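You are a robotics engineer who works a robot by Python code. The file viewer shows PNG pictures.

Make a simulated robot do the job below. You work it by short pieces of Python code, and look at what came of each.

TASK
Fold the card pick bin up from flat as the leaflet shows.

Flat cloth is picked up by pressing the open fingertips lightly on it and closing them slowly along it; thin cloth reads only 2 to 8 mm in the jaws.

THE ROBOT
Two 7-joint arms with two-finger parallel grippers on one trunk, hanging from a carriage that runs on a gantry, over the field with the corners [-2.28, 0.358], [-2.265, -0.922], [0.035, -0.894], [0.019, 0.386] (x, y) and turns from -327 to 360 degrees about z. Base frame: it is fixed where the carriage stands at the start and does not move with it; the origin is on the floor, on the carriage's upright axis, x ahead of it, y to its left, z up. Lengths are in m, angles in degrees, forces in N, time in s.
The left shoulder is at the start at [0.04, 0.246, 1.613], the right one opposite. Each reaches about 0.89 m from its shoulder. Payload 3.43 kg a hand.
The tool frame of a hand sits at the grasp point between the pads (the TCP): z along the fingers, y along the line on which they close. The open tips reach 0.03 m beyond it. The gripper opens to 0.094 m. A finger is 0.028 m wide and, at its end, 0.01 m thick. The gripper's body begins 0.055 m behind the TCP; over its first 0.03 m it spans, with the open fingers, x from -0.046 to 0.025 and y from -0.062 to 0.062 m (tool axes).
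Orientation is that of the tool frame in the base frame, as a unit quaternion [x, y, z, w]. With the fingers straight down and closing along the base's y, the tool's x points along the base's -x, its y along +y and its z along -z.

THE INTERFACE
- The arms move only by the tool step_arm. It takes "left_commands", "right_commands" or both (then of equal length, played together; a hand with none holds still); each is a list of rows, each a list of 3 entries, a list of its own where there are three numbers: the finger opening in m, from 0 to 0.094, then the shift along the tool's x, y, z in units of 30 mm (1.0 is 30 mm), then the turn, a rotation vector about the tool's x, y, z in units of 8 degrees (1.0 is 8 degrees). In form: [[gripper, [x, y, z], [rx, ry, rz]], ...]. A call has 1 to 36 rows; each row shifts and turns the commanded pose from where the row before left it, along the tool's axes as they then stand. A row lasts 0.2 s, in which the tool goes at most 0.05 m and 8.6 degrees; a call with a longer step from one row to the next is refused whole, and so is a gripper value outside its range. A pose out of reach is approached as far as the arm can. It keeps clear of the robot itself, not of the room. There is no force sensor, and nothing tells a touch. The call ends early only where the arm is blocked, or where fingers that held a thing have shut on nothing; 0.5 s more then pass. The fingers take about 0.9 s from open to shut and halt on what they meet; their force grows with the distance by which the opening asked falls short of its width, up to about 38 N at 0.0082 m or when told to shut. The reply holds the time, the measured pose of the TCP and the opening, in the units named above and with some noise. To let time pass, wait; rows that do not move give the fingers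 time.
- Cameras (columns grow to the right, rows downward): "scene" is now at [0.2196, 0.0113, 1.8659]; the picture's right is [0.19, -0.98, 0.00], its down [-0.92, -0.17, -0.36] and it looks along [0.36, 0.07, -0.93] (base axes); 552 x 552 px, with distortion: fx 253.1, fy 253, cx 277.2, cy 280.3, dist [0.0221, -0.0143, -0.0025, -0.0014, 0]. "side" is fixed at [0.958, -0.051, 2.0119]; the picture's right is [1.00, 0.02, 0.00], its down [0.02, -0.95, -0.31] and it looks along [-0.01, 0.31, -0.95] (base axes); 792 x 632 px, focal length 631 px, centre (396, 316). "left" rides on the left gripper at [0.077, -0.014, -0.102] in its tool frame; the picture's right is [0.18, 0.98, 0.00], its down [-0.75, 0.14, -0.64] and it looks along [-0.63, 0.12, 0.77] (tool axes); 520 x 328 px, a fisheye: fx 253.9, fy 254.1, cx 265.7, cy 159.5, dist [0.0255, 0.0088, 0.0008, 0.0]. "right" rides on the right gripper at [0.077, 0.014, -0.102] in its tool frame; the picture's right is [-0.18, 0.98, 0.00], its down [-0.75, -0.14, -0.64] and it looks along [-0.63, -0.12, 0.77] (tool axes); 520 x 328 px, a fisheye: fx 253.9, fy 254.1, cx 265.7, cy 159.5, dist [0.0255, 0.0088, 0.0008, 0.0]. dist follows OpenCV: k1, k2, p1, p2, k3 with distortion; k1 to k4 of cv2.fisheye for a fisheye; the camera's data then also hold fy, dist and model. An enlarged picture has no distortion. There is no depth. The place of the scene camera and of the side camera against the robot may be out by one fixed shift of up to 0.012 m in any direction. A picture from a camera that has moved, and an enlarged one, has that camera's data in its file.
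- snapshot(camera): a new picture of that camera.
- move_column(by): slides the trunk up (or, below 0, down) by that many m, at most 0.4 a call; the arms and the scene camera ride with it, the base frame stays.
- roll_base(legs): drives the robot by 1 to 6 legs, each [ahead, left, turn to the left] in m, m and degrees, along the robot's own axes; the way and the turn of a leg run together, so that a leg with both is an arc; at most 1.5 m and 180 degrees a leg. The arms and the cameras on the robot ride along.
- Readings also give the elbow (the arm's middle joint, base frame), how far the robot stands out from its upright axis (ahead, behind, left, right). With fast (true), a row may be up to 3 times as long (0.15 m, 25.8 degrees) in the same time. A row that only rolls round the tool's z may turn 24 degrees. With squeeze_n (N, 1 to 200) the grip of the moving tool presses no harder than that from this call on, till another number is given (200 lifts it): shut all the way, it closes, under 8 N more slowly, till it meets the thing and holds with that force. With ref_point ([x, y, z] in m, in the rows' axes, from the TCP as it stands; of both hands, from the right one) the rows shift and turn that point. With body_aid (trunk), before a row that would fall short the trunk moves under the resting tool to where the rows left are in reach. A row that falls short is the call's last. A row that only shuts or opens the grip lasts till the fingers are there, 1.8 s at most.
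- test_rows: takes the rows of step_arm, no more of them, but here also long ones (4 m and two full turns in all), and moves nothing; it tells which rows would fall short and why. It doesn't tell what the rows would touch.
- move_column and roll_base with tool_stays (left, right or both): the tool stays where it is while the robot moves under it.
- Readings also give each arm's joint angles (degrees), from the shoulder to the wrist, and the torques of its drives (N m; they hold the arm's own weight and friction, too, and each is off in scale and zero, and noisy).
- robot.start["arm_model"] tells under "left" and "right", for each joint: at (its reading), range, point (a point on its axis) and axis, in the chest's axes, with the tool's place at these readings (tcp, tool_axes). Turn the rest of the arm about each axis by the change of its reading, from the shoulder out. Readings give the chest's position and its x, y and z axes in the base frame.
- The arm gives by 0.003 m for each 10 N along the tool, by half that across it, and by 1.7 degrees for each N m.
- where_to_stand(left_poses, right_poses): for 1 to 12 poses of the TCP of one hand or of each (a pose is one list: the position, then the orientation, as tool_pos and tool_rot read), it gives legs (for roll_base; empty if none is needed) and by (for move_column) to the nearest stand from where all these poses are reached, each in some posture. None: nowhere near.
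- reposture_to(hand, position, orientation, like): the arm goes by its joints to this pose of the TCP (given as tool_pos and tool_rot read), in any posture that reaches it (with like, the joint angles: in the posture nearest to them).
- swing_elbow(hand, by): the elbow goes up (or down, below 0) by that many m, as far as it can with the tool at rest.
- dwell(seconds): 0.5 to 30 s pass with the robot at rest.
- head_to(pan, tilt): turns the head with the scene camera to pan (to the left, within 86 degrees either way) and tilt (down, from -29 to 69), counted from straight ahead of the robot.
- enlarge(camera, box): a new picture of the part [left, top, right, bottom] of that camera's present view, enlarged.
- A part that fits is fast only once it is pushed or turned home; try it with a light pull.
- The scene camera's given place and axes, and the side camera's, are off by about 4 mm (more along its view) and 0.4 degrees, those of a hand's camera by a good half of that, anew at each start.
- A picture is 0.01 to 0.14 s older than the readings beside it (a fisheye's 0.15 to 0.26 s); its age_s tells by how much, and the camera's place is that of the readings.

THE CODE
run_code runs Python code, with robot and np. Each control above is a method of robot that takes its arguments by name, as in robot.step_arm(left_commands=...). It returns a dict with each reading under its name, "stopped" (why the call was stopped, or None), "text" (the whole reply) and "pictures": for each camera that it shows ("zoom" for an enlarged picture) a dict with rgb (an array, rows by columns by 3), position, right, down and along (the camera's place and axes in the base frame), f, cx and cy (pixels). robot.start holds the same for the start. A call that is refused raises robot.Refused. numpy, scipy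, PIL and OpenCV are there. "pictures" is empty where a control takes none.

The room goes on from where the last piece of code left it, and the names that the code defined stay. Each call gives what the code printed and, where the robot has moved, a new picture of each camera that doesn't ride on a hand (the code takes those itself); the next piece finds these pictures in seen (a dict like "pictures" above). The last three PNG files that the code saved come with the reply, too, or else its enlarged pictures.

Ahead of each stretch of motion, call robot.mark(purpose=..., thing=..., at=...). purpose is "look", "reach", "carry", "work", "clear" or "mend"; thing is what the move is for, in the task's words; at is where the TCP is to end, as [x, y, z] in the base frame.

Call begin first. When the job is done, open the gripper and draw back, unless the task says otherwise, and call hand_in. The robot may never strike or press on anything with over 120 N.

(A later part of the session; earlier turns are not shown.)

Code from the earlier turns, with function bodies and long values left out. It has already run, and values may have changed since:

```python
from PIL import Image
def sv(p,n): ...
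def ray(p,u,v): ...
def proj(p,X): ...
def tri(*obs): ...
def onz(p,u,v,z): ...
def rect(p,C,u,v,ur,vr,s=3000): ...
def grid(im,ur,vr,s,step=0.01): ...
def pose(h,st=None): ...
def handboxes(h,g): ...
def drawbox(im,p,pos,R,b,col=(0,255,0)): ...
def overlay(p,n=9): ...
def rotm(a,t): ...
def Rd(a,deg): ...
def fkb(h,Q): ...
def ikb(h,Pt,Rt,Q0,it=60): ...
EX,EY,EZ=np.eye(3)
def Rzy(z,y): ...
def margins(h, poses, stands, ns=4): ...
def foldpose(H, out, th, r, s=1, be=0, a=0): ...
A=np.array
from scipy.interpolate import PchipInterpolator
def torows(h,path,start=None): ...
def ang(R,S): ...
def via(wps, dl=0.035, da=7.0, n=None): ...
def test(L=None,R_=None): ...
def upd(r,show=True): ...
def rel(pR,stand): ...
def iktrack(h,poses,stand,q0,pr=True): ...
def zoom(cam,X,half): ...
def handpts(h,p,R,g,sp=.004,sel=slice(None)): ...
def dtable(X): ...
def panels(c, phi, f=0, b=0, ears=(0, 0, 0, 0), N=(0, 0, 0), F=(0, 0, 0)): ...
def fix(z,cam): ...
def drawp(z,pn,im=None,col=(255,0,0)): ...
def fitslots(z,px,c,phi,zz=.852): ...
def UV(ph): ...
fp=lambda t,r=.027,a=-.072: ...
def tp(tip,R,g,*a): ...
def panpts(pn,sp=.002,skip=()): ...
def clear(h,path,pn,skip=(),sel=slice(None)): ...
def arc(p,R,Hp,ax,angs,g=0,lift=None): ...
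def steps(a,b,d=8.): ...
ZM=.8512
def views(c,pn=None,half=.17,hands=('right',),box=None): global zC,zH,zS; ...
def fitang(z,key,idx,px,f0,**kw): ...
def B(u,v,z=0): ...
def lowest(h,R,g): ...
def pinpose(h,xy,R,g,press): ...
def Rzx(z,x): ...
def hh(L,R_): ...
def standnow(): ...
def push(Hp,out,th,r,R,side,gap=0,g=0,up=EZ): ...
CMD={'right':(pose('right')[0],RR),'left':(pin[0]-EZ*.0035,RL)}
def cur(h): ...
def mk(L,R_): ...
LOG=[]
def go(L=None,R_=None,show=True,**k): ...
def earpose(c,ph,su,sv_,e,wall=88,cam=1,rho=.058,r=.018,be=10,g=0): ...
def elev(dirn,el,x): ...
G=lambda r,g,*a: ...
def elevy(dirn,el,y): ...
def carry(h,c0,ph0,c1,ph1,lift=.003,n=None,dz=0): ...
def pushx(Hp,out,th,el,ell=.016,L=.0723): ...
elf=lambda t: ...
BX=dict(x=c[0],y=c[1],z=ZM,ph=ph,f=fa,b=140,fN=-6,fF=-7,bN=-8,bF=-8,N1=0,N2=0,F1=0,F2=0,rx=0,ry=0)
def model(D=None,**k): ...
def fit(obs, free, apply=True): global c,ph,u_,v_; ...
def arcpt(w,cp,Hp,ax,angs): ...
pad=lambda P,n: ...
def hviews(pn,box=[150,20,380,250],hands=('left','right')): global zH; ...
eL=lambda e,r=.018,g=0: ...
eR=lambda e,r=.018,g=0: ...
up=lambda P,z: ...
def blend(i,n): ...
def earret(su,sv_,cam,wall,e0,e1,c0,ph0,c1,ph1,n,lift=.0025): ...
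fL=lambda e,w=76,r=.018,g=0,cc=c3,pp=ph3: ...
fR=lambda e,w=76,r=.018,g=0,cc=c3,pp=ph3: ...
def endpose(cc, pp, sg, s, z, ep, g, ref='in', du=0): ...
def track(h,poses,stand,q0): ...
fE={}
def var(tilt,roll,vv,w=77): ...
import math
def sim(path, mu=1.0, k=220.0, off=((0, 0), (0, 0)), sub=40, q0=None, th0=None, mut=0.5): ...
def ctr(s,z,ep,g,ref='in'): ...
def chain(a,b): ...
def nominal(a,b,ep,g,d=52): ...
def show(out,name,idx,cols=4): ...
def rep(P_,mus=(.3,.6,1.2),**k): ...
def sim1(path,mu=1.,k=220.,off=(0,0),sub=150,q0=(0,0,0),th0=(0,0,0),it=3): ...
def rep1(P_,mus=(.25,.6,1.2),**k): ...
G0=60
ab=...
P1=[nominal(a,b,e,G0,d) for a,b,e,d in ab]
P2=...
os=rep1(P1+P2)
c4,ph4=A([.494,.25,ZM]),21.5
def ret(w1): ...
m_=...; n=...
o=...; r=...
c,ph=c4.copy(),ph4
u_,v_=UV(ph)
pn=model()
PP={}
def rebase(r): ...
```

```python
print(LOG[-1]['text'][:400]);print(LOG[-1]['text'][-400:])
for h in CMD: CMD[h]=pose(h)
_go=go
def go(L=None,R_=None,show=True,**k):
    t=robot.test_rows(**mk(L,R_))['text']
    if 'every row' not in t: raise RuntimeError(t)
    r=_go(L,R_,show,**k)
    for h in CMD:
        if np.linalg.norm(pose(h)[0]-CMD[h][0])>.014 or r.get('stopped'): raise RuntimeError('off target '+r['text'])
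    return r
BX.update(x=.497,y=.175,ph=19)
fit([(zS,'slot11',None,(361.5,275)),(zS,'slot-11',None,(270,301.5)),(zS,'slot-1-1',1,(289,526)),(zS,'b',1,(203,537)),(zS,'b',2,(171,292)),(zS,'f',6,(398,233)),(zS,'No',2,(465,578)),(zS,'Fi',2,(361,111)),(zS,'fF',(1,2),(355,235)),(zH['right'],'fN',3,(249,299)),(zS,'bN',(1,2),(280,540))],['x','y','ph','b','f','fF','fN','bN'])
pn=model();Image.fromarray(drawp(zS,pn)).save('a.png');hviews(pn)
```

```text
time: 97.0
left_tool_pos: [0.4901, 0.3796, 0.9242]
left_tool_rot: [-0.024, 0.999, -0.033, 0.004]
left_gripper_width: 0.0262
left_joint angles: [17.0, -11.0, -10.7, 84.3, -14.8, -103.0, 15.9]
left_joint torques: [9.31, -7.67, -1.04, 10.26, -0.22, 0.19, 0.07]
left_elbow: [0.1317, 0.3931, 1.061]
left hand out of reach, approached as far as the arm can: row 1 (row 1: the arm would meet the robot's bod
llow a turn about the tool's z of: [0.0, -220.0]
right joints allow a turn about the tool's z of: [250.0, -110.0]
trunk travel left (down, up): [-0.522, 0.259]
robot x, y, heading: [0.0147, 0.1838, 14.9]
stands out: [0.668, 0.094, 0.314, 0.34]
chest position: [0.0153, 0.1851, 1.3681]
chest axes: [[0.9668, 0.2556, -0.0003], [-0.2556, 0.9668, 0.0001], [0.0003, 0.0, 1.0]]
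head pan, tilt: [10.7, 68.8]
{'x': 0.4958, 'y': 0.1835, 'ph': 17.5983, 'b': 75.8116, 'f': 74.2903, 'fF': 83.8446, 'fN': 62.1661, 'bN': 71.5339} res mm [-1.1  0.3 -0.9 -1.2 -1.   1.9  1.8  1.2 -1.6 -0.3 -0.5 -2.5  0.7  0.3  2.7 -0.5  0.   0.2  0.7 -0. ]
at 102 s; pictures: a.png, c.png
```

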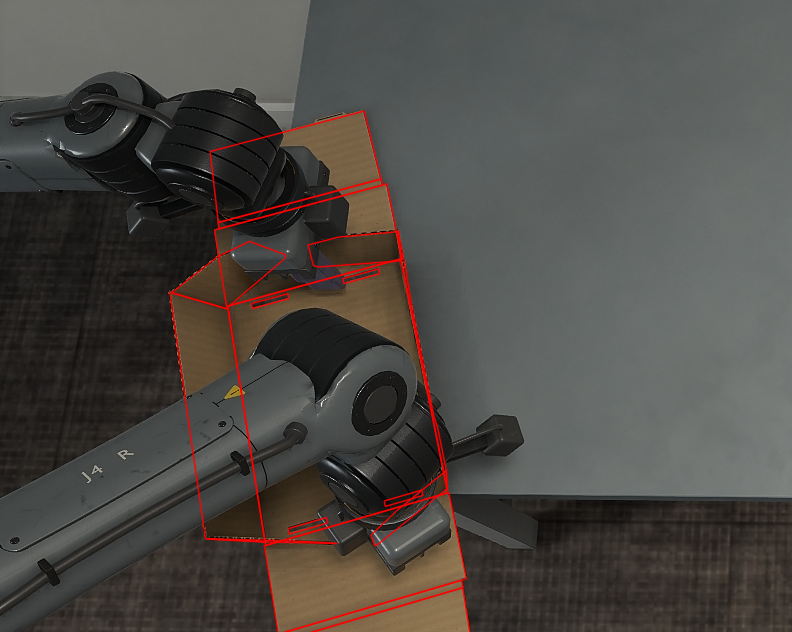

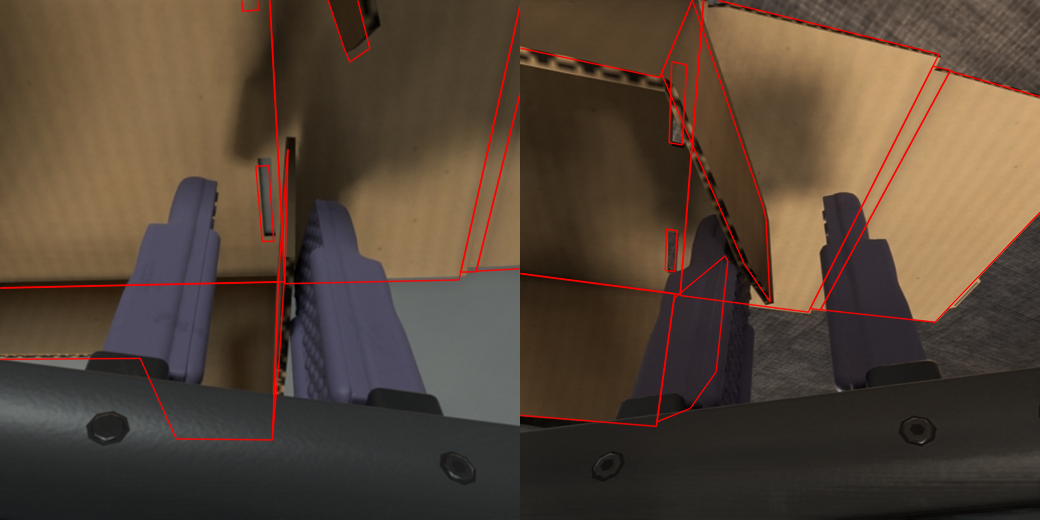

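```python
def endc(sg,row,du=0,cc=None,pp=None,cam=None):
    cc=c if cc is None else cc;u,v=UV(ph if pp is None else pp);s,z,ep,g=row;w=-sg*v;ce,se=np.cos(np.radians(ep)),np.sin(np.radians(ep))
    return tp(cc+sg*.108*v+du*u+w*s/1000+EZ*z/1000,Rzx(w*ce-EZ*se,(cam or -sg)*u),g/1000)
BX.update(fF=71,fN=69,f=75.5);pn=model()
p,R,g=cur('left');tip=p+.03*R[:,2]
RPL=Rzy(u_*.27-EZ*.96,v_);pinL=pinpose('left',B(.012,.03),RPL,.026,.007)
Lp=via([cur('left'),tp(tip+v_*.008+EZ*.008,Rd(v_,-5)@R,g,.012),tp(tip+v_*.008+EZ*.05+u_*.008,Rd(v_,-14)@R,g,.022),tp(B(.02,.06,.085),RPL,g),(pinL[0]+EZ*.014,RPL,g,.03),(*pinL,.007)])
p,R,g=cur('right');tip=p+.03*R[:,2]
st=A(nominal(-4,-4,55,60))+[-4,0,0,0]
Rp=via([cur('right'),(p+v_*.007+EZ*.008,R,g,.012),(p+v_*.005+EZ*.042+u_*.006,R,g,.02),endc(-1,(-130,75,72,50),.015),endc(-1,(-213,8,57,60)),endc(-1,st)+(.025,)])
clear('left',Lp,pn);clear('right',Rp,pn);hh(Lp,Rp)
H1=[endc(-1,x) for x in P1[1:]]
test(Lp,pad(Rp,max(len(Lp),len(Rp)))+H1);hh(Lp[-1:],H1)
clear('left',Lp[-1:],model(N1=88,N2=66),skip=('base',))
```

```text
left 0fF/50 2fF/74 18fF/91 20fF/89 39fF/84 52fF/67 31base/32 7base/9 0base/0 0base/-3
right 5fN/61 7fN/84 15fN/93 15fN/95 20fN/100 37fN/112 -/128 -/145 -/165 51Ni/186 42Ni/195 28Ni/191 20Ni/181 8Ni/159
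hand-hand [137, 140, 145, 143, 143, 160, 176, 192, 223, 255, 271, 273, 269, 256]
rows [24, 24] every row is in reach
hand-hand [242, 231, 214, 191, 167, 139, 111, 88, 68, 53]
left 22b/-3
at 102 s; pictures: scene, side
```

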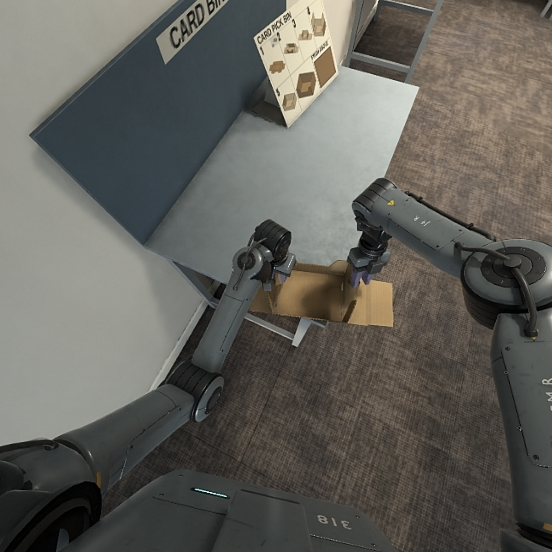

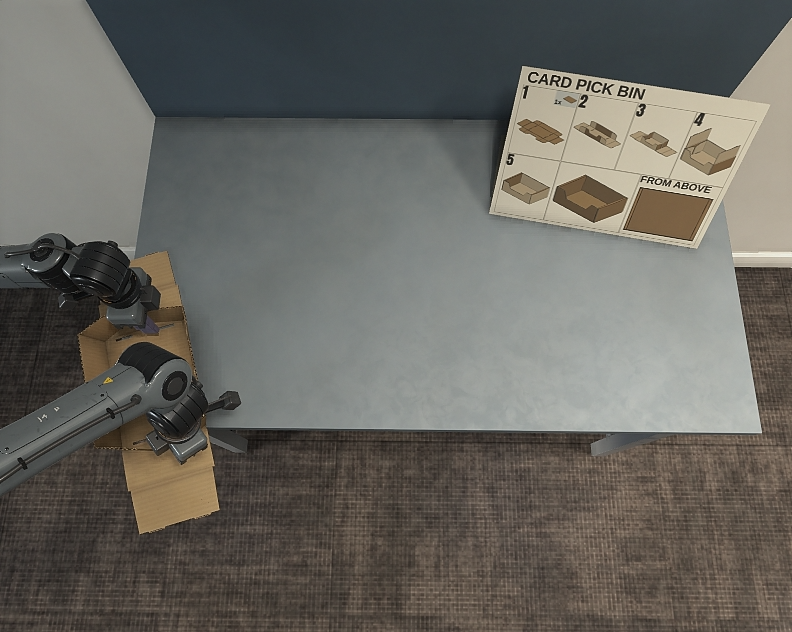

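```python
p,R,g=cur('left');tip=p+.03*R[:,2]
Lp=via([cur('left'),tp(tip+v_*.013+EZ*.006,Rd(v_,-5)@R,g,.012),tp(tip+v_*.015+EZ*.05+u_*.008,Rd(v_,-14)@R,g,.022),tp(B(.02,.06,.085),RPL,g),(pinL[0]+EZ*.014,RPL,g,.03),(*pinL,.007)])
p,R,g=cur('right')
Rp=via([cur('right'),(p+v_*.01+EZ*.008,R,g,.012),(p+v_*.008+EZ*.042+u_*.006,R,g,.02),endc(-1,(-130,75,72,50),.015),endc(-1,(-213,8,57,60)),endc(-1,st)+(.025,)])
clear('left',Lp,pn);clear('right',Rp,pn)
robot.mark(purpose="reach",thing="floor and near end wall of the card pick bin",at=Rp[-1][0].tolist())
go(Lp,Rp);views(c,pn,half=.25,hands=());hviews(pn)
```

```text
left 1fF/46 4fF/60 15fF/86 18fF/91 24fF/87 44fF/82 56fF/59 25base/27 6base/8 0base/0 0base/-3
right 7fN/58 8fN/79 16fN/93 14fN/94 17fN/99 34fN/110 57fN/126 -/143 -/164 52Ni/185 42Ni/195 29Ni/191 20Ni/181 8Ni/159
t 105.6 base [0.0156, 0.0993, 14.7] chest [0.0213, 0.101, 1.3697]
left [0.4921, 0.2131, 0.8861] g 0.0262 q [16.9, -0.2, -40.9, 84.7, -4.3, -86.4, 47.9] tq [4.09, -4.26, 1.89, 2.96, -0.11, 0.75, 0.03] el [0.1177, 0.3566, 1.0522]
right [0.5876, -0.1049, 0.8207] g 0.0593 q [64.4, 43.5, -112.4, 54.2, -35.9, 39.8, -71.1] tq [19.04, 4.82, 5.97, -1.67, 0.48, 0.68, 0.07] el [0.4048, -0.2724, 1.2461]
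 err left [ 1.7 -0.2  7.8] mm [-0.   0.2  0.1]
 err right [ 0.3 -0.  -0. ] mm [-0.1  0.2 -0.2]
at 106 s; pictures: scene, side, a.png, b.png, c.png
```

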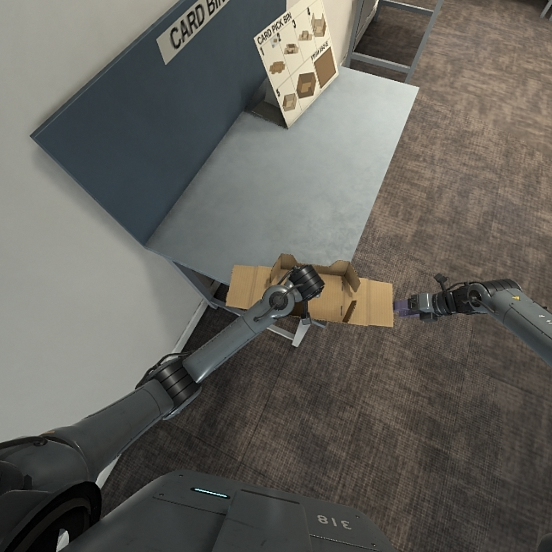

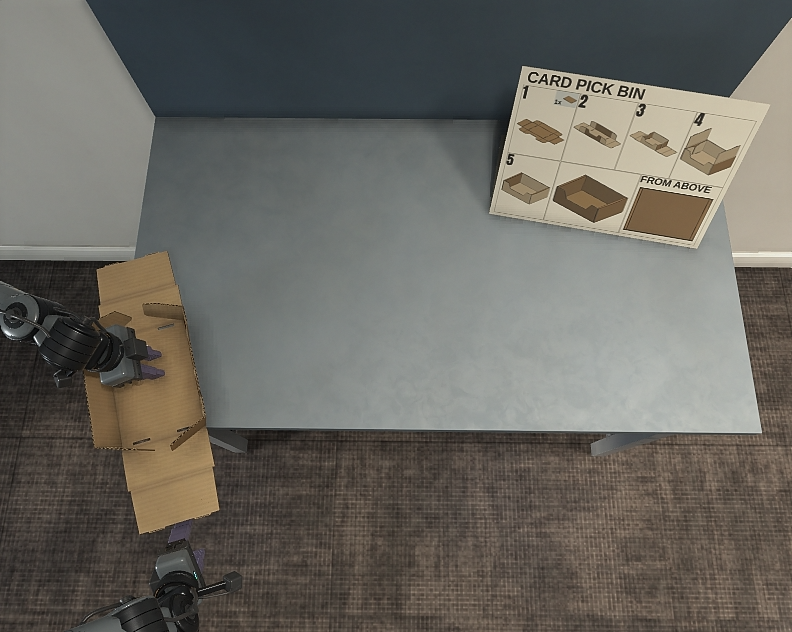

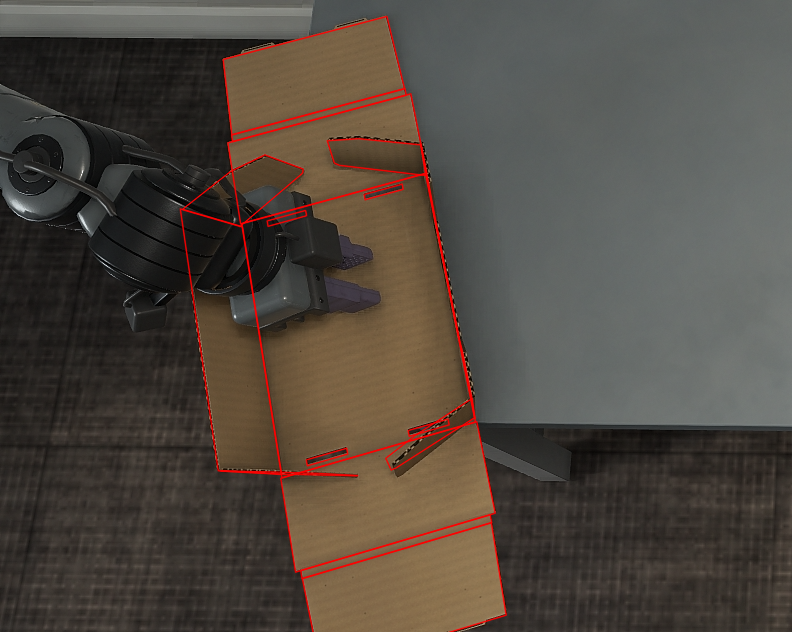

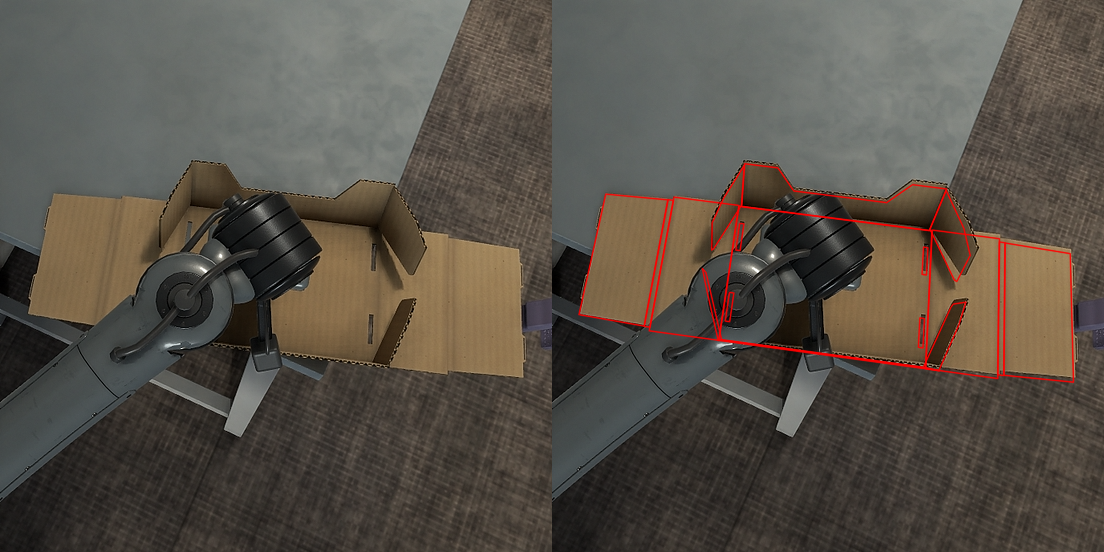

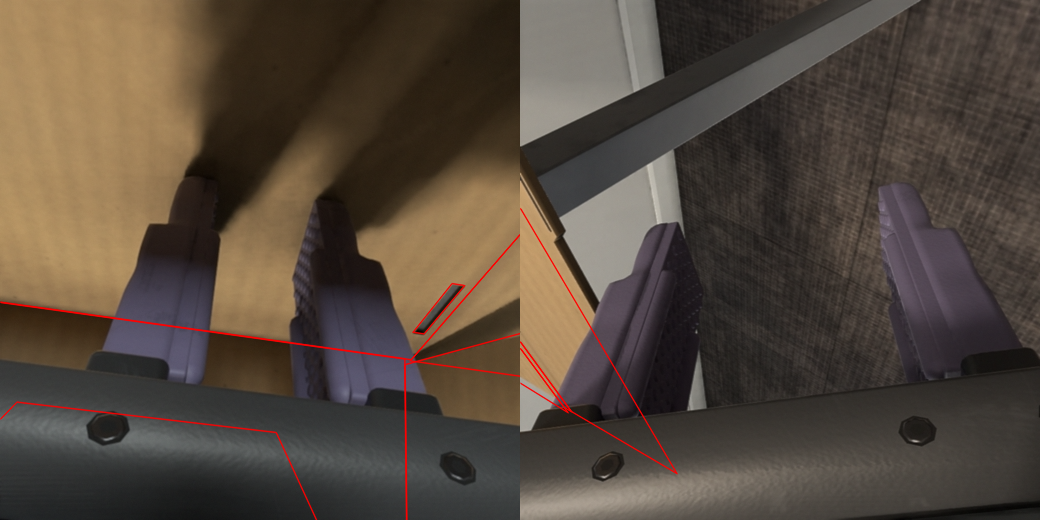

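```python
BX.update(fN=65)
def dens(rows,mx=18.):
    o=[]
    for a,b in zip(rows,rows[1:]):
        a,b=A(a,float),A(b,float);n=int(np.ceil(max(np.linalg.norm((a-b)[:2])/mx,abs(a[2]-b[2])/8.)));o+=[a+(b-a)*(i+1)/n for i in range(max(n,1))]
    return o
def resamp(rows,n):
    rows=A(rows,float);t=np.r_[0,np.cumsum(np.linalg.norm(np.diff(rows[:,:2],axis=0),axis=1))];return list(PchipInterpolator(t,rows)(np.linspace(0,t[-1],n+1)[1:]))
Rq=[endc(-1,x) for x in resamp([st]+P1[1:8],12)]
robot.mark(purpose="work",thing="near end wall of the card pick bin",at=endc(-1,P1[-1])[0].tolist())
go(None,Rq);pn=model(N1=55,N2=55);views(c,pn,half=.2,hands=());hviews(pn,box=[100,0,430,260])
```

```text
t 108.3 base [0.0156, 0.0993, 14.7] chest [0.021, 0.1003, 1.3675]
left [0.4922, 0.2131, 0.8862] g 0.0262 q [16.9, -0.2, -40.8, 84.9, -4.3, -86.6, 47.8] tq [4.52, -4.69, 1.97, 2.35, -0.13, 0.65, 0.02] el [0.1202, 0.3575, 1.0528]
right [0.5509, 0.0137, 0.9527] g 0.0593 q [67.6, 52.8, -101.0, 79.7, -33.0, 42.7, -58.1] tq [18.2, 3.97, 8.75, 0.42, 0.91, 0.79, 0.03] el [0.3924, -0.3194, 1.2764]
 err left [ 1.8 -0.2  7.9] mm [-0.   0.2  0.1]
 err right [0.9 0.9 2.1] mm [0.1 0.3 0. ]
at 108 s; pictures: scene, side, a.png, b.png, c.png
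```

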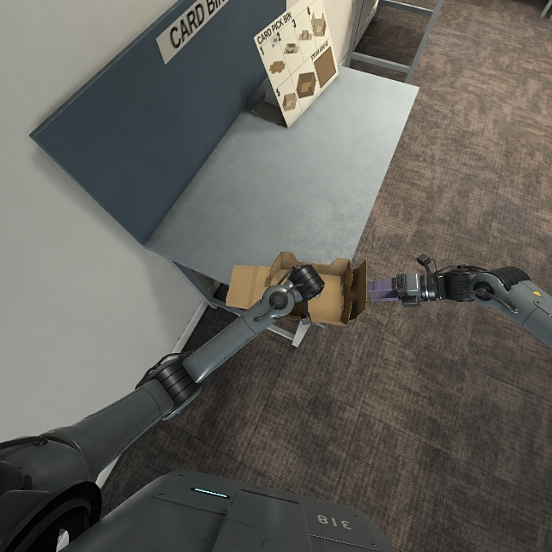

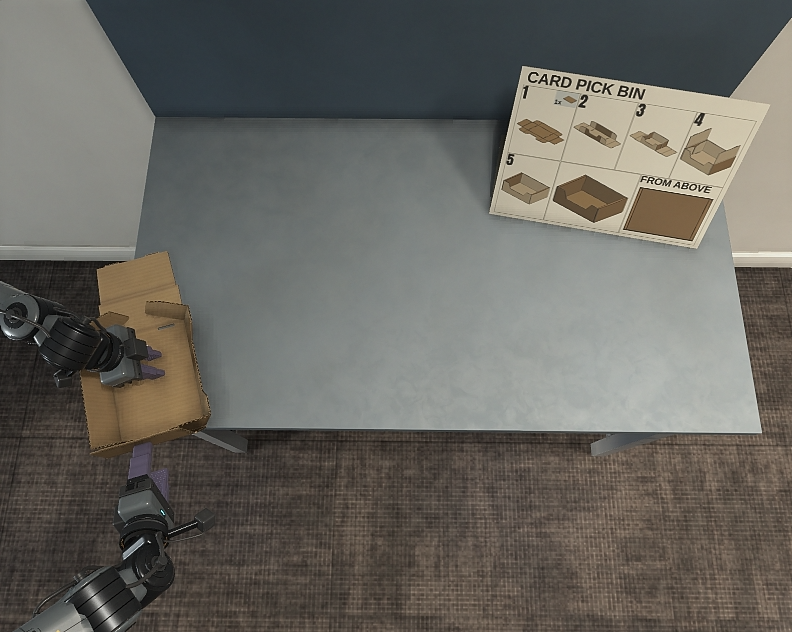

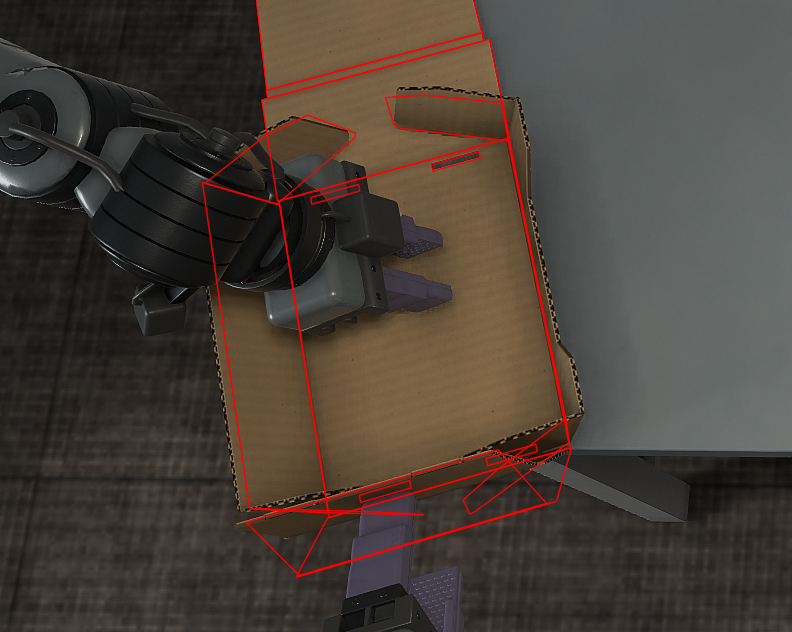

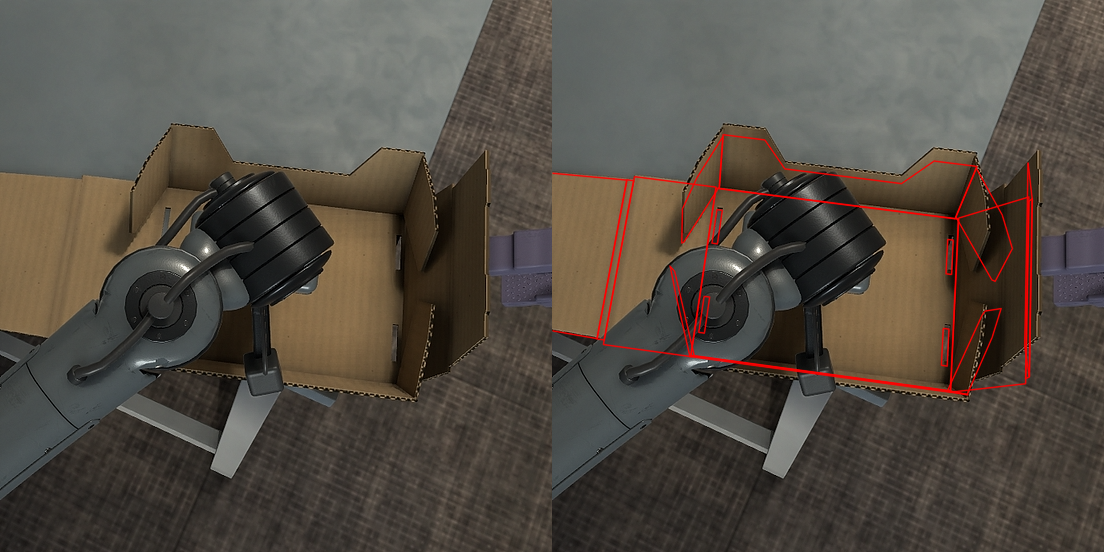

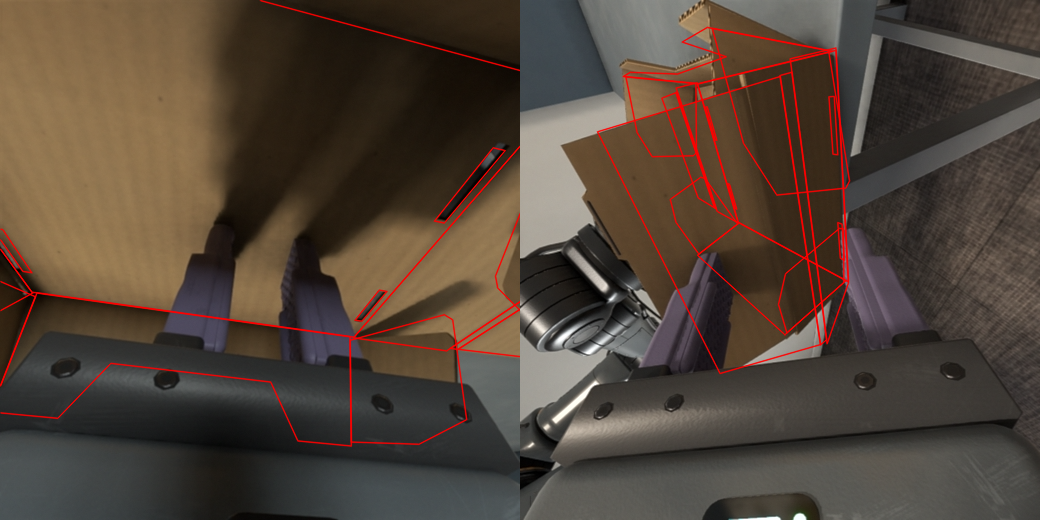

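```python
BX.update(N1=65,N2=25,fN=80,bN=80,f=68,b=71)
fit([(zH['right'],'Ni',2,(41,145)),(zH['right'],'No',2,(221,73)),(zH['right'],'f',1,(188,1)),(zS,'f',6,(519,99)),(zS,'f',1,(583,412)),(zS,'b',1,(241,511)),(zS,'fF',3,(398,89)),(zS,'Ni',3,(237,523)),(zC,'fN',3,(437,229)),(zC,'bN',3,(434,306))],['N1','N2','f','b','fN','bN','fF'])
pn=model();Image.fromarray(drawp(zS,pn)).save('a.png');z=fix(zoom('scene',B(0,-.11,.05),.12),'scene');Image.fromarray(np.hstack([z['rgb'],drawp(z,pn)])).save('b.png');hviews(pn,box=[100,0,430,260])
```

```text
{'N1': 72.5746, 'N2': 18.6546, 'f': 68.0036, 'b': 71.7007, 'fN': 82.0778, 'bN': 81.8341, 'fF': 70.3182} res mm [-2.8 -1.1  0.9 -1.9 -2.2 -4.1 -1.5 -0.2 -1.3  1.3  0.6 -0.1 -1.1 -0.2 -1.5  0.3 -0.2  6.6 -0.2  0.8]
at 108 s; pictures: a.png, b.png, c.png
```

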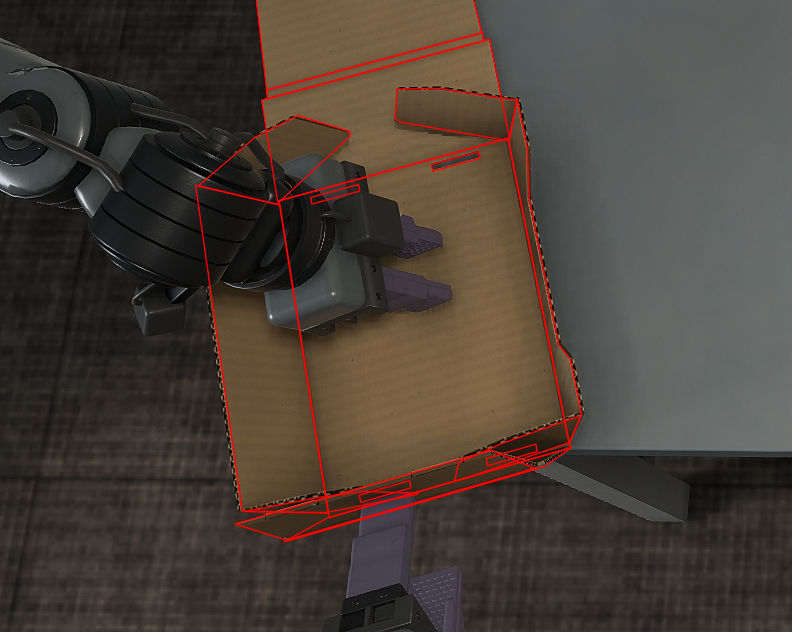

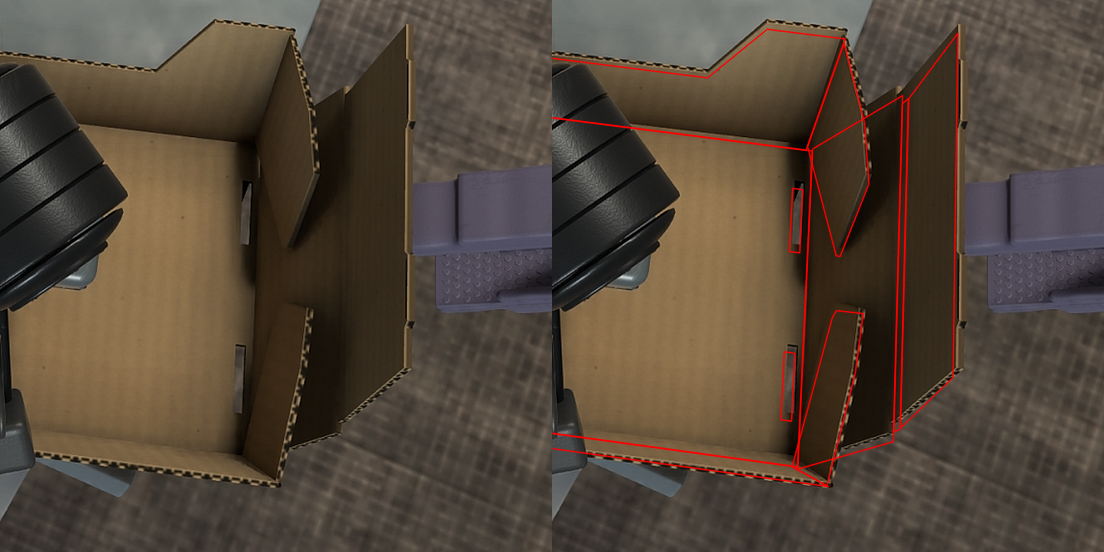

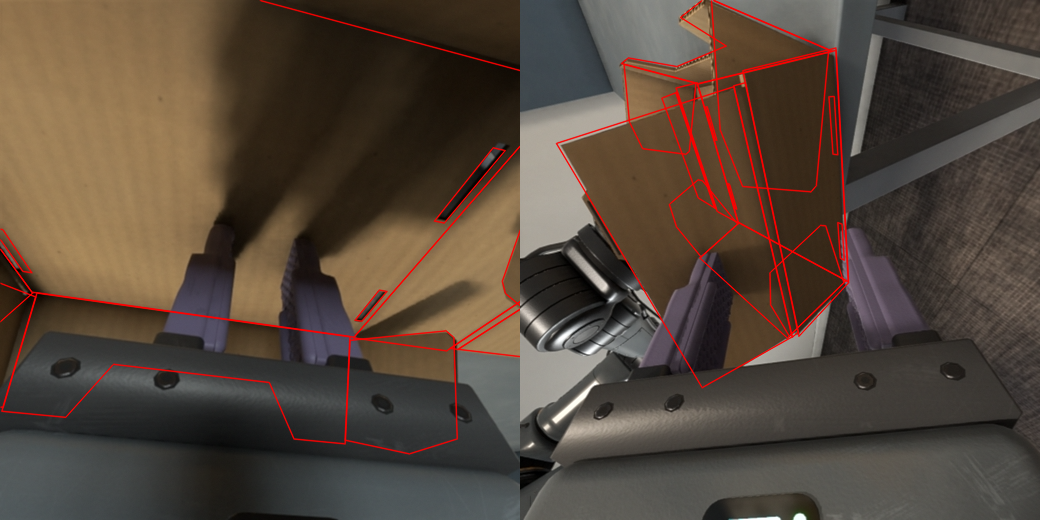

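```python
def sim1(path,mu=1.,k=180.,off=(0,0),sub=150,q0=(0,0,0),th0=(0,0,0)):
    q=np.radians(A(q0,float));t0=np.radians(A(th0,float));fr={};out=[];KN=3.;Ls=(74,6.2,71);prev=None;hf=np.zeros(3);FM=k*.113;KF=k*8
    def geom(q):
        P=[A([108.,0])];a=0
        for j in range(3): a+=q[j];P.append(P[-1]+Ls[j]*A([math.cos(a),math.sin(a)]))
        return P
    def jac(E,j,X):
        J=np.zeros((2,3))
        for i in range(j+1): d=X-E[i];J[:,i]=(-d[1],d[0])
        return J
    def frame(row):
        ep=math.radians(row[2]);return A([108-row[0]-off[0],row[1]+off[1]]),A([-math.cos(ep),-math.sin(ep)]),A([-math.sin(ep),math.cos(ep)])
    Cd=np.diag([900.,300,300]);dq=np.zeros(3);path=A(path,float)
    for i in range(1,len(path)):
        for s_ in range(1,sub+1):
            row=path[i-1]+(path[i]-path[i-1])*min(1,s_/(sub*.85));prev=row if prev is None else prev
            E=geom(q);t0=np.maximum(t0,.57*(q-.49));hf=np.clip(hf+KF*dq,-FM,FM);F=-k*(q-t0)-hf;K=Cd+np.diag(k+KF*(abs(hf)<FM*.999));con=[];fs=np.zeros(2);Ft=np.zeros(2)
            F[0]-=25*max(0,(q[0]-.6))+600*max(0,q[0]-1.58);K[0,0]+=600*(q[0]>1.58)
            for j in(0,2): F+=jac(E,j,(E[j]+E[j+1])/2).T@[0,-.048]
            if q.sum()>3.5 and E[3][0]>102: con.append(('st',2,E[3],A([-1.,0]),E[3][0]-102,np.zeros(2),0.,None))
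            O,z,m=frame(row);Op,zp,mp=frame(prev)
            for f,sd in enumerate((1,-1)):
                wp=lambda y,w:O+sd*(row[3]/2+y)*m+w*z
                mv=lambda y,w:wp(y,w)-(Op+sd*(prev[3]/2+y)*mp+w*zp)
                for b,(y0,y1,z0,z1,rr) in enumerate(((0,10,-32,0,2.),(-2.4,15,-85,-30,1.5),(-60,15,-130,-85,1.))):
                    for ci,(y,w) in enumerate([(y,z1-rr) for y in(y0+rr,y1-rr)]):
                        X=wp(y,w)
                        for j in range(3):
                            d=(E[j+1]-E[j])/Ls[j];r=X-E[j];t=r@d
                            if 0<t<Ls[j]:
                                n=t*d-r;D=math.hypot(*n)
                                if D<rr+1.45: con.append(((f,b,ci),j,E[j]+t*d,n/D,rr+1.45-D,mv(y,w),mu,f))
                    for j in range(1,4):
                        r=E[j]-O;y=sd*(r@m)-row[3]/2;w=r@z;yc=min(max(y,y0+rr),y1-rr);wc=min(max(w,z0+rr),z1-rr);D=math.hypot(y-yc,w-wc)
                        if 0<D<rr+1.45: con.append(((f,b,'p',j),j-1,E[j],(E[j]-wp(yc,wc))/D,rr+1.45-D,mv(yc,wc),mu,f))
            nf={}
            for key,j,X,n,pen,mvv,m_,f in con:
                J=jac(E,j,X);t=A([-n[1],n[0]]);fn=KN*pen;x=fr.get(key,0)+t@(J@dq-mvv);x=min(max(x,-m_*pen),m_*pen);nf[key]=x
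                F+=J.T@(fn*n-KN*x*t);K+=KN*(np.outer(J.T@n,J.T@n)*1.5+np.outer(J.T@t,J.T@t)*(1 if abs(x)<m_*pen*.999 else .3*m_))
                if f is not None: fs[f]+=fn;Ft+=fn*n-KN*x*t
            fr=nf;dq=np.linalg.solve(K,F);q=q+dq;prev=row
        d=(O+m*(row[3]/2+3)-E[2])@(E[3]-E[2])/71
        out.append((np.r_[0,0,0,q],np.r_[fs,Ft],d,[geom(q),[A([-108.,0])]],[frame(row)],row.copy(),np.degrees(t0)))
    return out
Pn=[(-33,84,34,60),(-21,84,34,60)]
os=rep1(P1[:8]+Pn+[(-33,84,34,60),(-50,83,36,60),(-70,80,40,60),(-90,75,44,60)],sub=250)
```

```text
1 [-174.  -28.   55.   60.] a  3 b  0   0 d 65 F0.5 0.0 (-0.4 0.2) | a  3 b  0   0 d 65 F0.3 0.0 (-0.2 0.2) | a  3 b  0   0 d 65 F0.2 0.0 (-0.0 0.3)
2 [-168.   -4.   53.   60.] a 10 b  3   2 d 60 F0.5 0.0 (-0.4 0.3) | a 10 b  3   3 d 60 F0.7 0.0 (-0.7 0.2) | a 10 b  3   2 d 60 F0.6 0.0 (-0.5 0.3)
3 [-155.   21.   50.   60.] a 18 b  7   6 d 54 F0.6 0.0 (-0.5 0.4) | a 15 b  9   8 d 54 F0.8 0.0 (-0.9 0.1) | a 15 b  9   8 d 54 F0.9 0.0 (-1.2 0.0)
4 [-132.   48.   46.   60.] a 27 b 11  10 d 49 F1.0 0.0 (-0.9 0.4) | a 25 b 14  12 d 50 F1.0 0.0 (-1.2 0.1) | a 25 b 14  13 d 50 F1.2 0.0 (-1.6 -0.2)
5 [-106.   67.   41.   60.] a 40 b 13  11 d 45 F1.1 0.0 (-1.1 0.4) | a 36 b 18  16 d 47 F1.4 0.0 (-1.5 -0.3) | a 35 b 19  17 d 48 F1.4 0.0 (-1.6 -0.4)
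6 [-76.  78.  37.  60.] a 51 b 18  16 d 41 F1.5 0.0 (-1.5 -0.3) | a 45 b 24  22 d 45 F1.8 0.0 (-1.7 -0.9) | a 45 b 25  22 d 46 F1.8 0.0 (-1.7 -1.0)
7 [-46.  83.  34.  60.] a 60 b 24  21 d 39 F1.9 0.0 (-1.7 -1.0) | a 55 b 29  25 d 44 F2.0 0.0 (-1.6 -1.3) | a 55 b 30  25 d 45 F2.0 0.0 (-1.6 -1.3)
8 [-33  84  34  60] a 66 b 25  21 d 39 F2.0 0.0 (-1.6 -1.1) | a 61 b 30  26 d 44 F2.0 0.0 (-1.6 -1.4) | a 61 b 31  26 d 45 F2.0 0.0 (-1.6 -1.4)
9 [-21  84  34  60] a 72 b 25  22 d 39 F2.1 0.0 (-1.6 -1.3) | a 67 b 32  26 d 44 F2.2 0.0 (-1.6 -1.6) | a 66 b 32  26 d 45 F2.2 0.0 (-1.6 -1.6)
10 [-33  84  34  60] a 67 b 24  21 d 39 F1.3 0.0 (-1.2 -0.5) | a 62 b 31  25 d 44 F1.5 0.0 (-1.1 -1.1) | a 61 b 31  25 d 45 F1.7 0.0 (-1.1 -1.4)
11 [-50  83  36  60] a 60 b 22  20 d 39 F1.0 0.0 (-1.0 -0.3) | a 54 b 30  24 d 44 F1.2 0.0 (-1.0 -0.8) | a 54 b 30  25 d 45 F1.3 0.0 (-1.0 -0.9)
12 [-70  80  40  60] a 54 b 19  17 d 39 F0.8 0.0 (-0.8 -0.1) | a 50 b 24  20 d 41 F0.9 0.0 (-0.9 -0.4) | a 46 b 28  24 d 45 F1.1 0.0 (-1.0 -1.0)
13 [-90  75  44  60] a 48 b 14  13 d 40 F0.5 0.0 (-0.5 0.2) | a 46 b 18  14 d 41 F0.6 0.0 (-0.6 0.0) | a 44 b 20  16 d 42 F0.7 0.0 (-0.8 -0.3)
at 108 s; pictures: none, as the robot has not moved
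```

```python
Rq=[endc(-1,x) for x in [(-36,85,34,60),(-26,86,34,60),(-18,86,34,60)]]
go(None,Rq);pn=model(N1=86,N2=22,fN=88,bN=88);views(c,pn,half=.2,hands=());hviews(pn,box=[100,0,430,260])
z=fix(zoom('scene',B(0,-.11,.05),.12),'scene');Image.fromarray(np.hstack([z['rgb'],drawp(z,pn)])).save('b.png')
```

```text
t 109.3 base [0.0156, 0.0993, 14.7] chest [0.0209, 0.1003, 1.3675]
left [0.4922, 0.2131, 0.8862] g 0.0262 q [16.9, -0.2, -40.8, 84.9, -4.3, -86.6, 47.8] tq [4.44, -4.31, 1.78, 2.66, -0.09, 0.65, 0.02] el [0.1202, 0.3575, 1.0528]
right [0.542, 0.0401, 0.9546] g 0.0592 q [66.9, 51.7, -99.5, 82.3, -32.4, 39.2, -55.8] tq [19.36, 3.84, 9.52, 1.44, 1.02, 0.78, 0.11] el [0.3935, -0.3115, 1.2676]
 err left [ 1.8 -0.2  7.9] mm [-0.   0.2  0.1]
 err right [0.6 0.4 0.6] mm [-0.2  0.2  0.1]
at 109 s; pictures: scene, side, a.png, c.png, b.png
```

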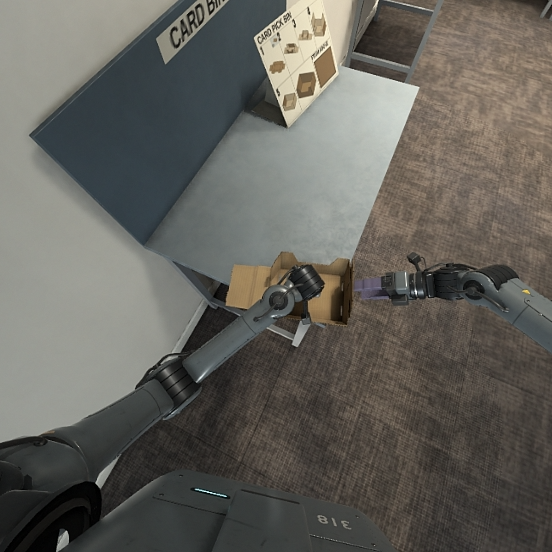

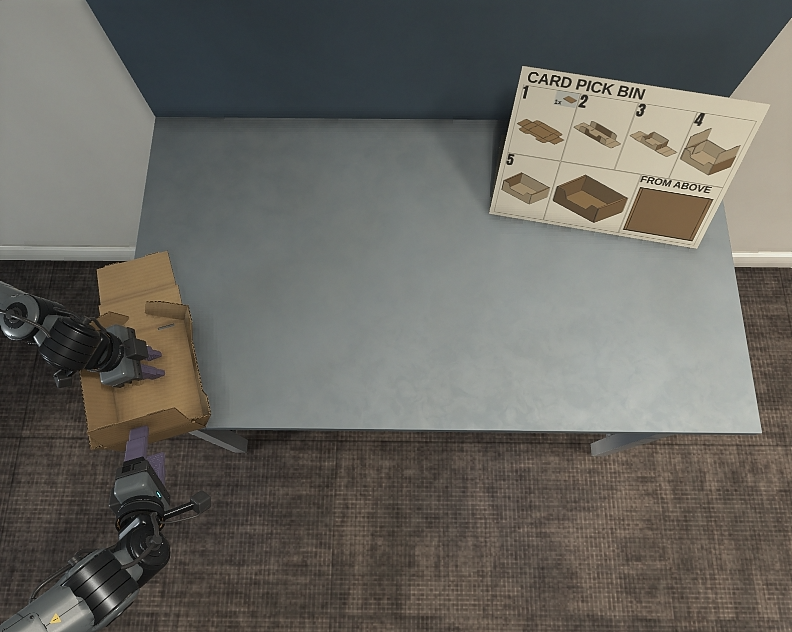

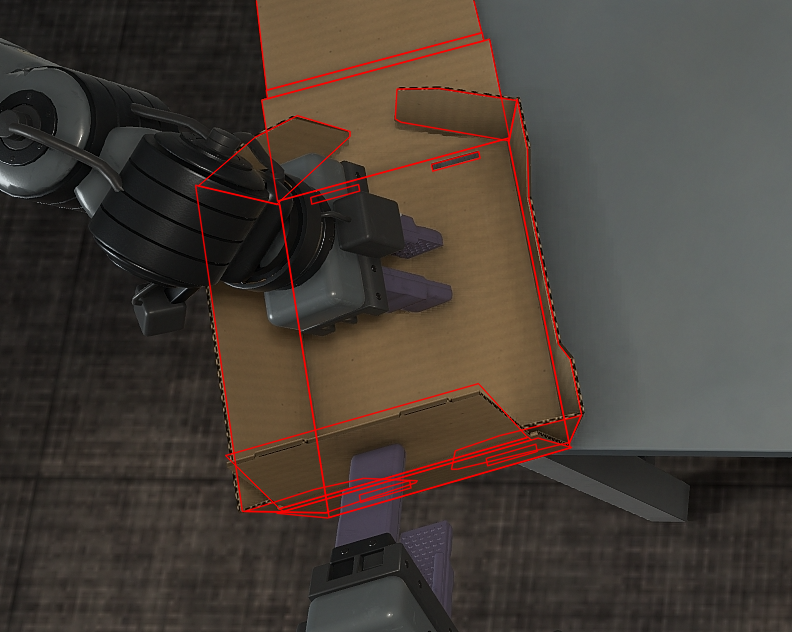

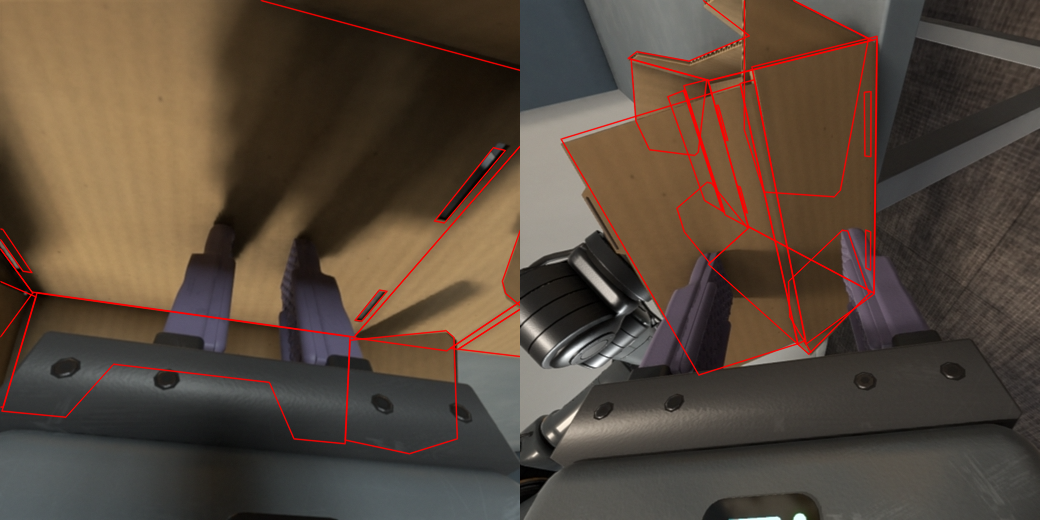

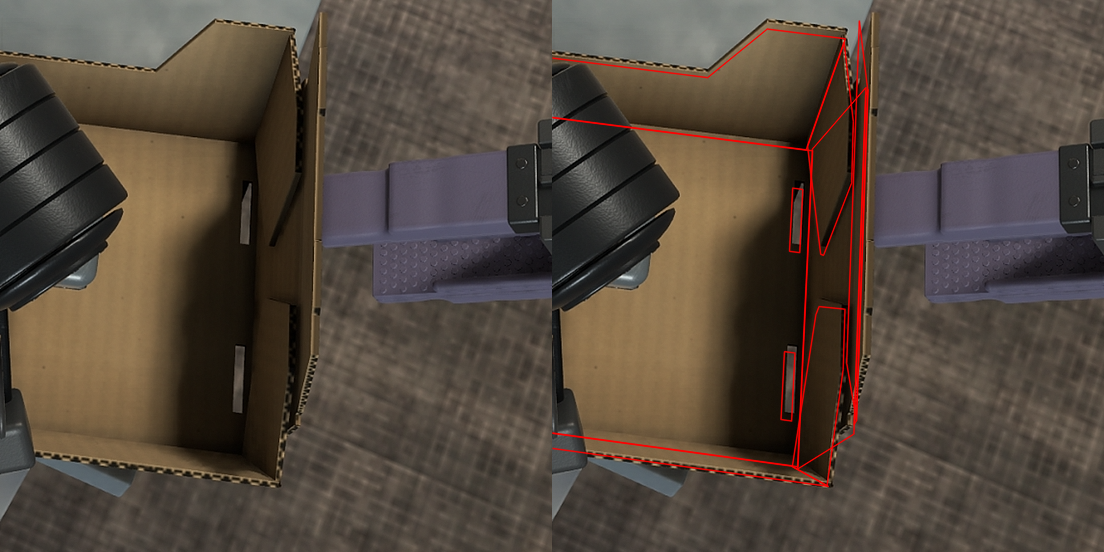

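```python
BX.update(N1=42,N2=12,fN=68,bN=71,f=70,b=73);pn=model()
back=[endc(-1,x) for x in resamp([(-18,86,34,60),(-46,84,35,60),(-76,76,38,60),(-100,64,42,60),(-120,58,46,60)],6)]
RPR=Rzx(v_*.37-EZ*.93,u_);pinR=pinpose('right',B(0,-.02),RPR,0,.0075)
Rp=back+via([back[-1],endc(-1,(-148,90,55,40)),endc(-1,(-128,132,62,10)),endc(-1,(-60,132,68,0)),tp(B(0,-.05,.095),RPR,0),(pinR[0]+EZ*.014,RPR,0,.03),(*pinR,.007)],dl=.03)
p,R,g=cur('left');DU=-.03
stL=A(nominal(-2,-2,55,60))+[-4,0,0,0]
Lp=[cur('left')]*len(back)+via([cur('left'),(p+EZ*.02,R,g,.02),tp(B(.005,.07,.095),Rzx(u_*.24-v_*.12-EZ*.96,-u_),g),endc(1,(-30,105,76,36),-.01),endc(1,(-140,70,66,54),-.025),endc(1,(-213,10,57,60),DU),endc(1,stL,DU)+(.025,)])
clear('left',Lp[5:],pn);clear('right',Rp[4:],pn);clear('right',Rp[4:],model(N1=32));clear('right',Rp[4:],model(N1=52,N2=18));hh(Lp,Rp)
PF=[nominal(a,b,e,60,d) for a,b,e,d in [(3,2,55,52),(11,5,53,52),(20,9,50,52),(32,13,46,52),(46,17,41,52),(60,22,37,52),(74,27,34,52),(84,32,34,52)]]
duf=lambda z:DU*np.clip((62-z)/50,0,1)
Lq=[endc(1,x,duf(x[1])) for x in PF];print([round(dtable(handpts('left',*w)),3) for w in Lq]);print(np.round(PF))
test(pad(Lp,max(len(Lp),len(Rp)))+Lq,Rp)
```

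```text
left 0base/-3 14base/15 45base/46 51fF/80 37fF/93 27bF/98 37bF/99 39bF/92 52bF/79 -/65 58Fi/53 55Fi/46 46Fi/45 32Fi/33 18Fi/25 8Fi/18
right 0Ni/132 7Ni/139 20Ni/168 25Ni/185 32Ni/193 23Ni/180 18Ni/163 41Ni/149 51fN/133 48bN/116 58bN/103 -/90 56bN/63 28base/29 7base/8 1base/0 1base/-4
right 19Ni/132 4Ni/139 6Ni/168 26Ni/185 40Ni/193 34Ni/180 44Ni/163 -/149 51fN/133 48bN/116 58bN/103 -/90 56bN/63 28base/29 7base/8 1base/0 1base/-4
right 15Ni/132 32Ni/139 52Ni/168 52Ni/185 44Ni/193 26Ni/180 5Ni/163 9Ni/149 32Ni/133 48bN/116 51Ni/103 59Ni/90 56bN/63 28base/29 7base/8 1base/0 1base/-4
hand-hand [101, 118, 134, 149, 163, 179, 205, 224, 241, 251, 255, 259, 262, 260, 262, 273, 292, 301, 296, 287, 265]
[np.float64(0.018), np.float64(0.024), np.float64(0.024), np.float64(0.025), np.float64(0.046), np.float64(0.061), np.float64(0.067), np.float64(0.066)]
[[-174.  -29.   55.   60.]
 [-169.   -5.   53.   60.]
 [-157.   21.   50.   60.]
 [-134.   51.   46.   60.]
 [-106.   75.   41.   60.]
 [ -71.   91.   37.   60.]
 [ -33.   98.   34.   60.]
 [  -6.   97.   34.   60.]]
rows [29, 29] left hand would fall short: row 11, 12, 14, 15, 16, 17, 18, 19, 20, 21, 23, 24, 25, 26, 27, 28 (row 11: the arm would meet the robot's body; short by 0.021 m and 4.0 degrees; another posture of the arm reaches the last pose; with body_aid the robot looks for a place from which the rows are in reach)
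at 109 s; pictures: scene, side
```

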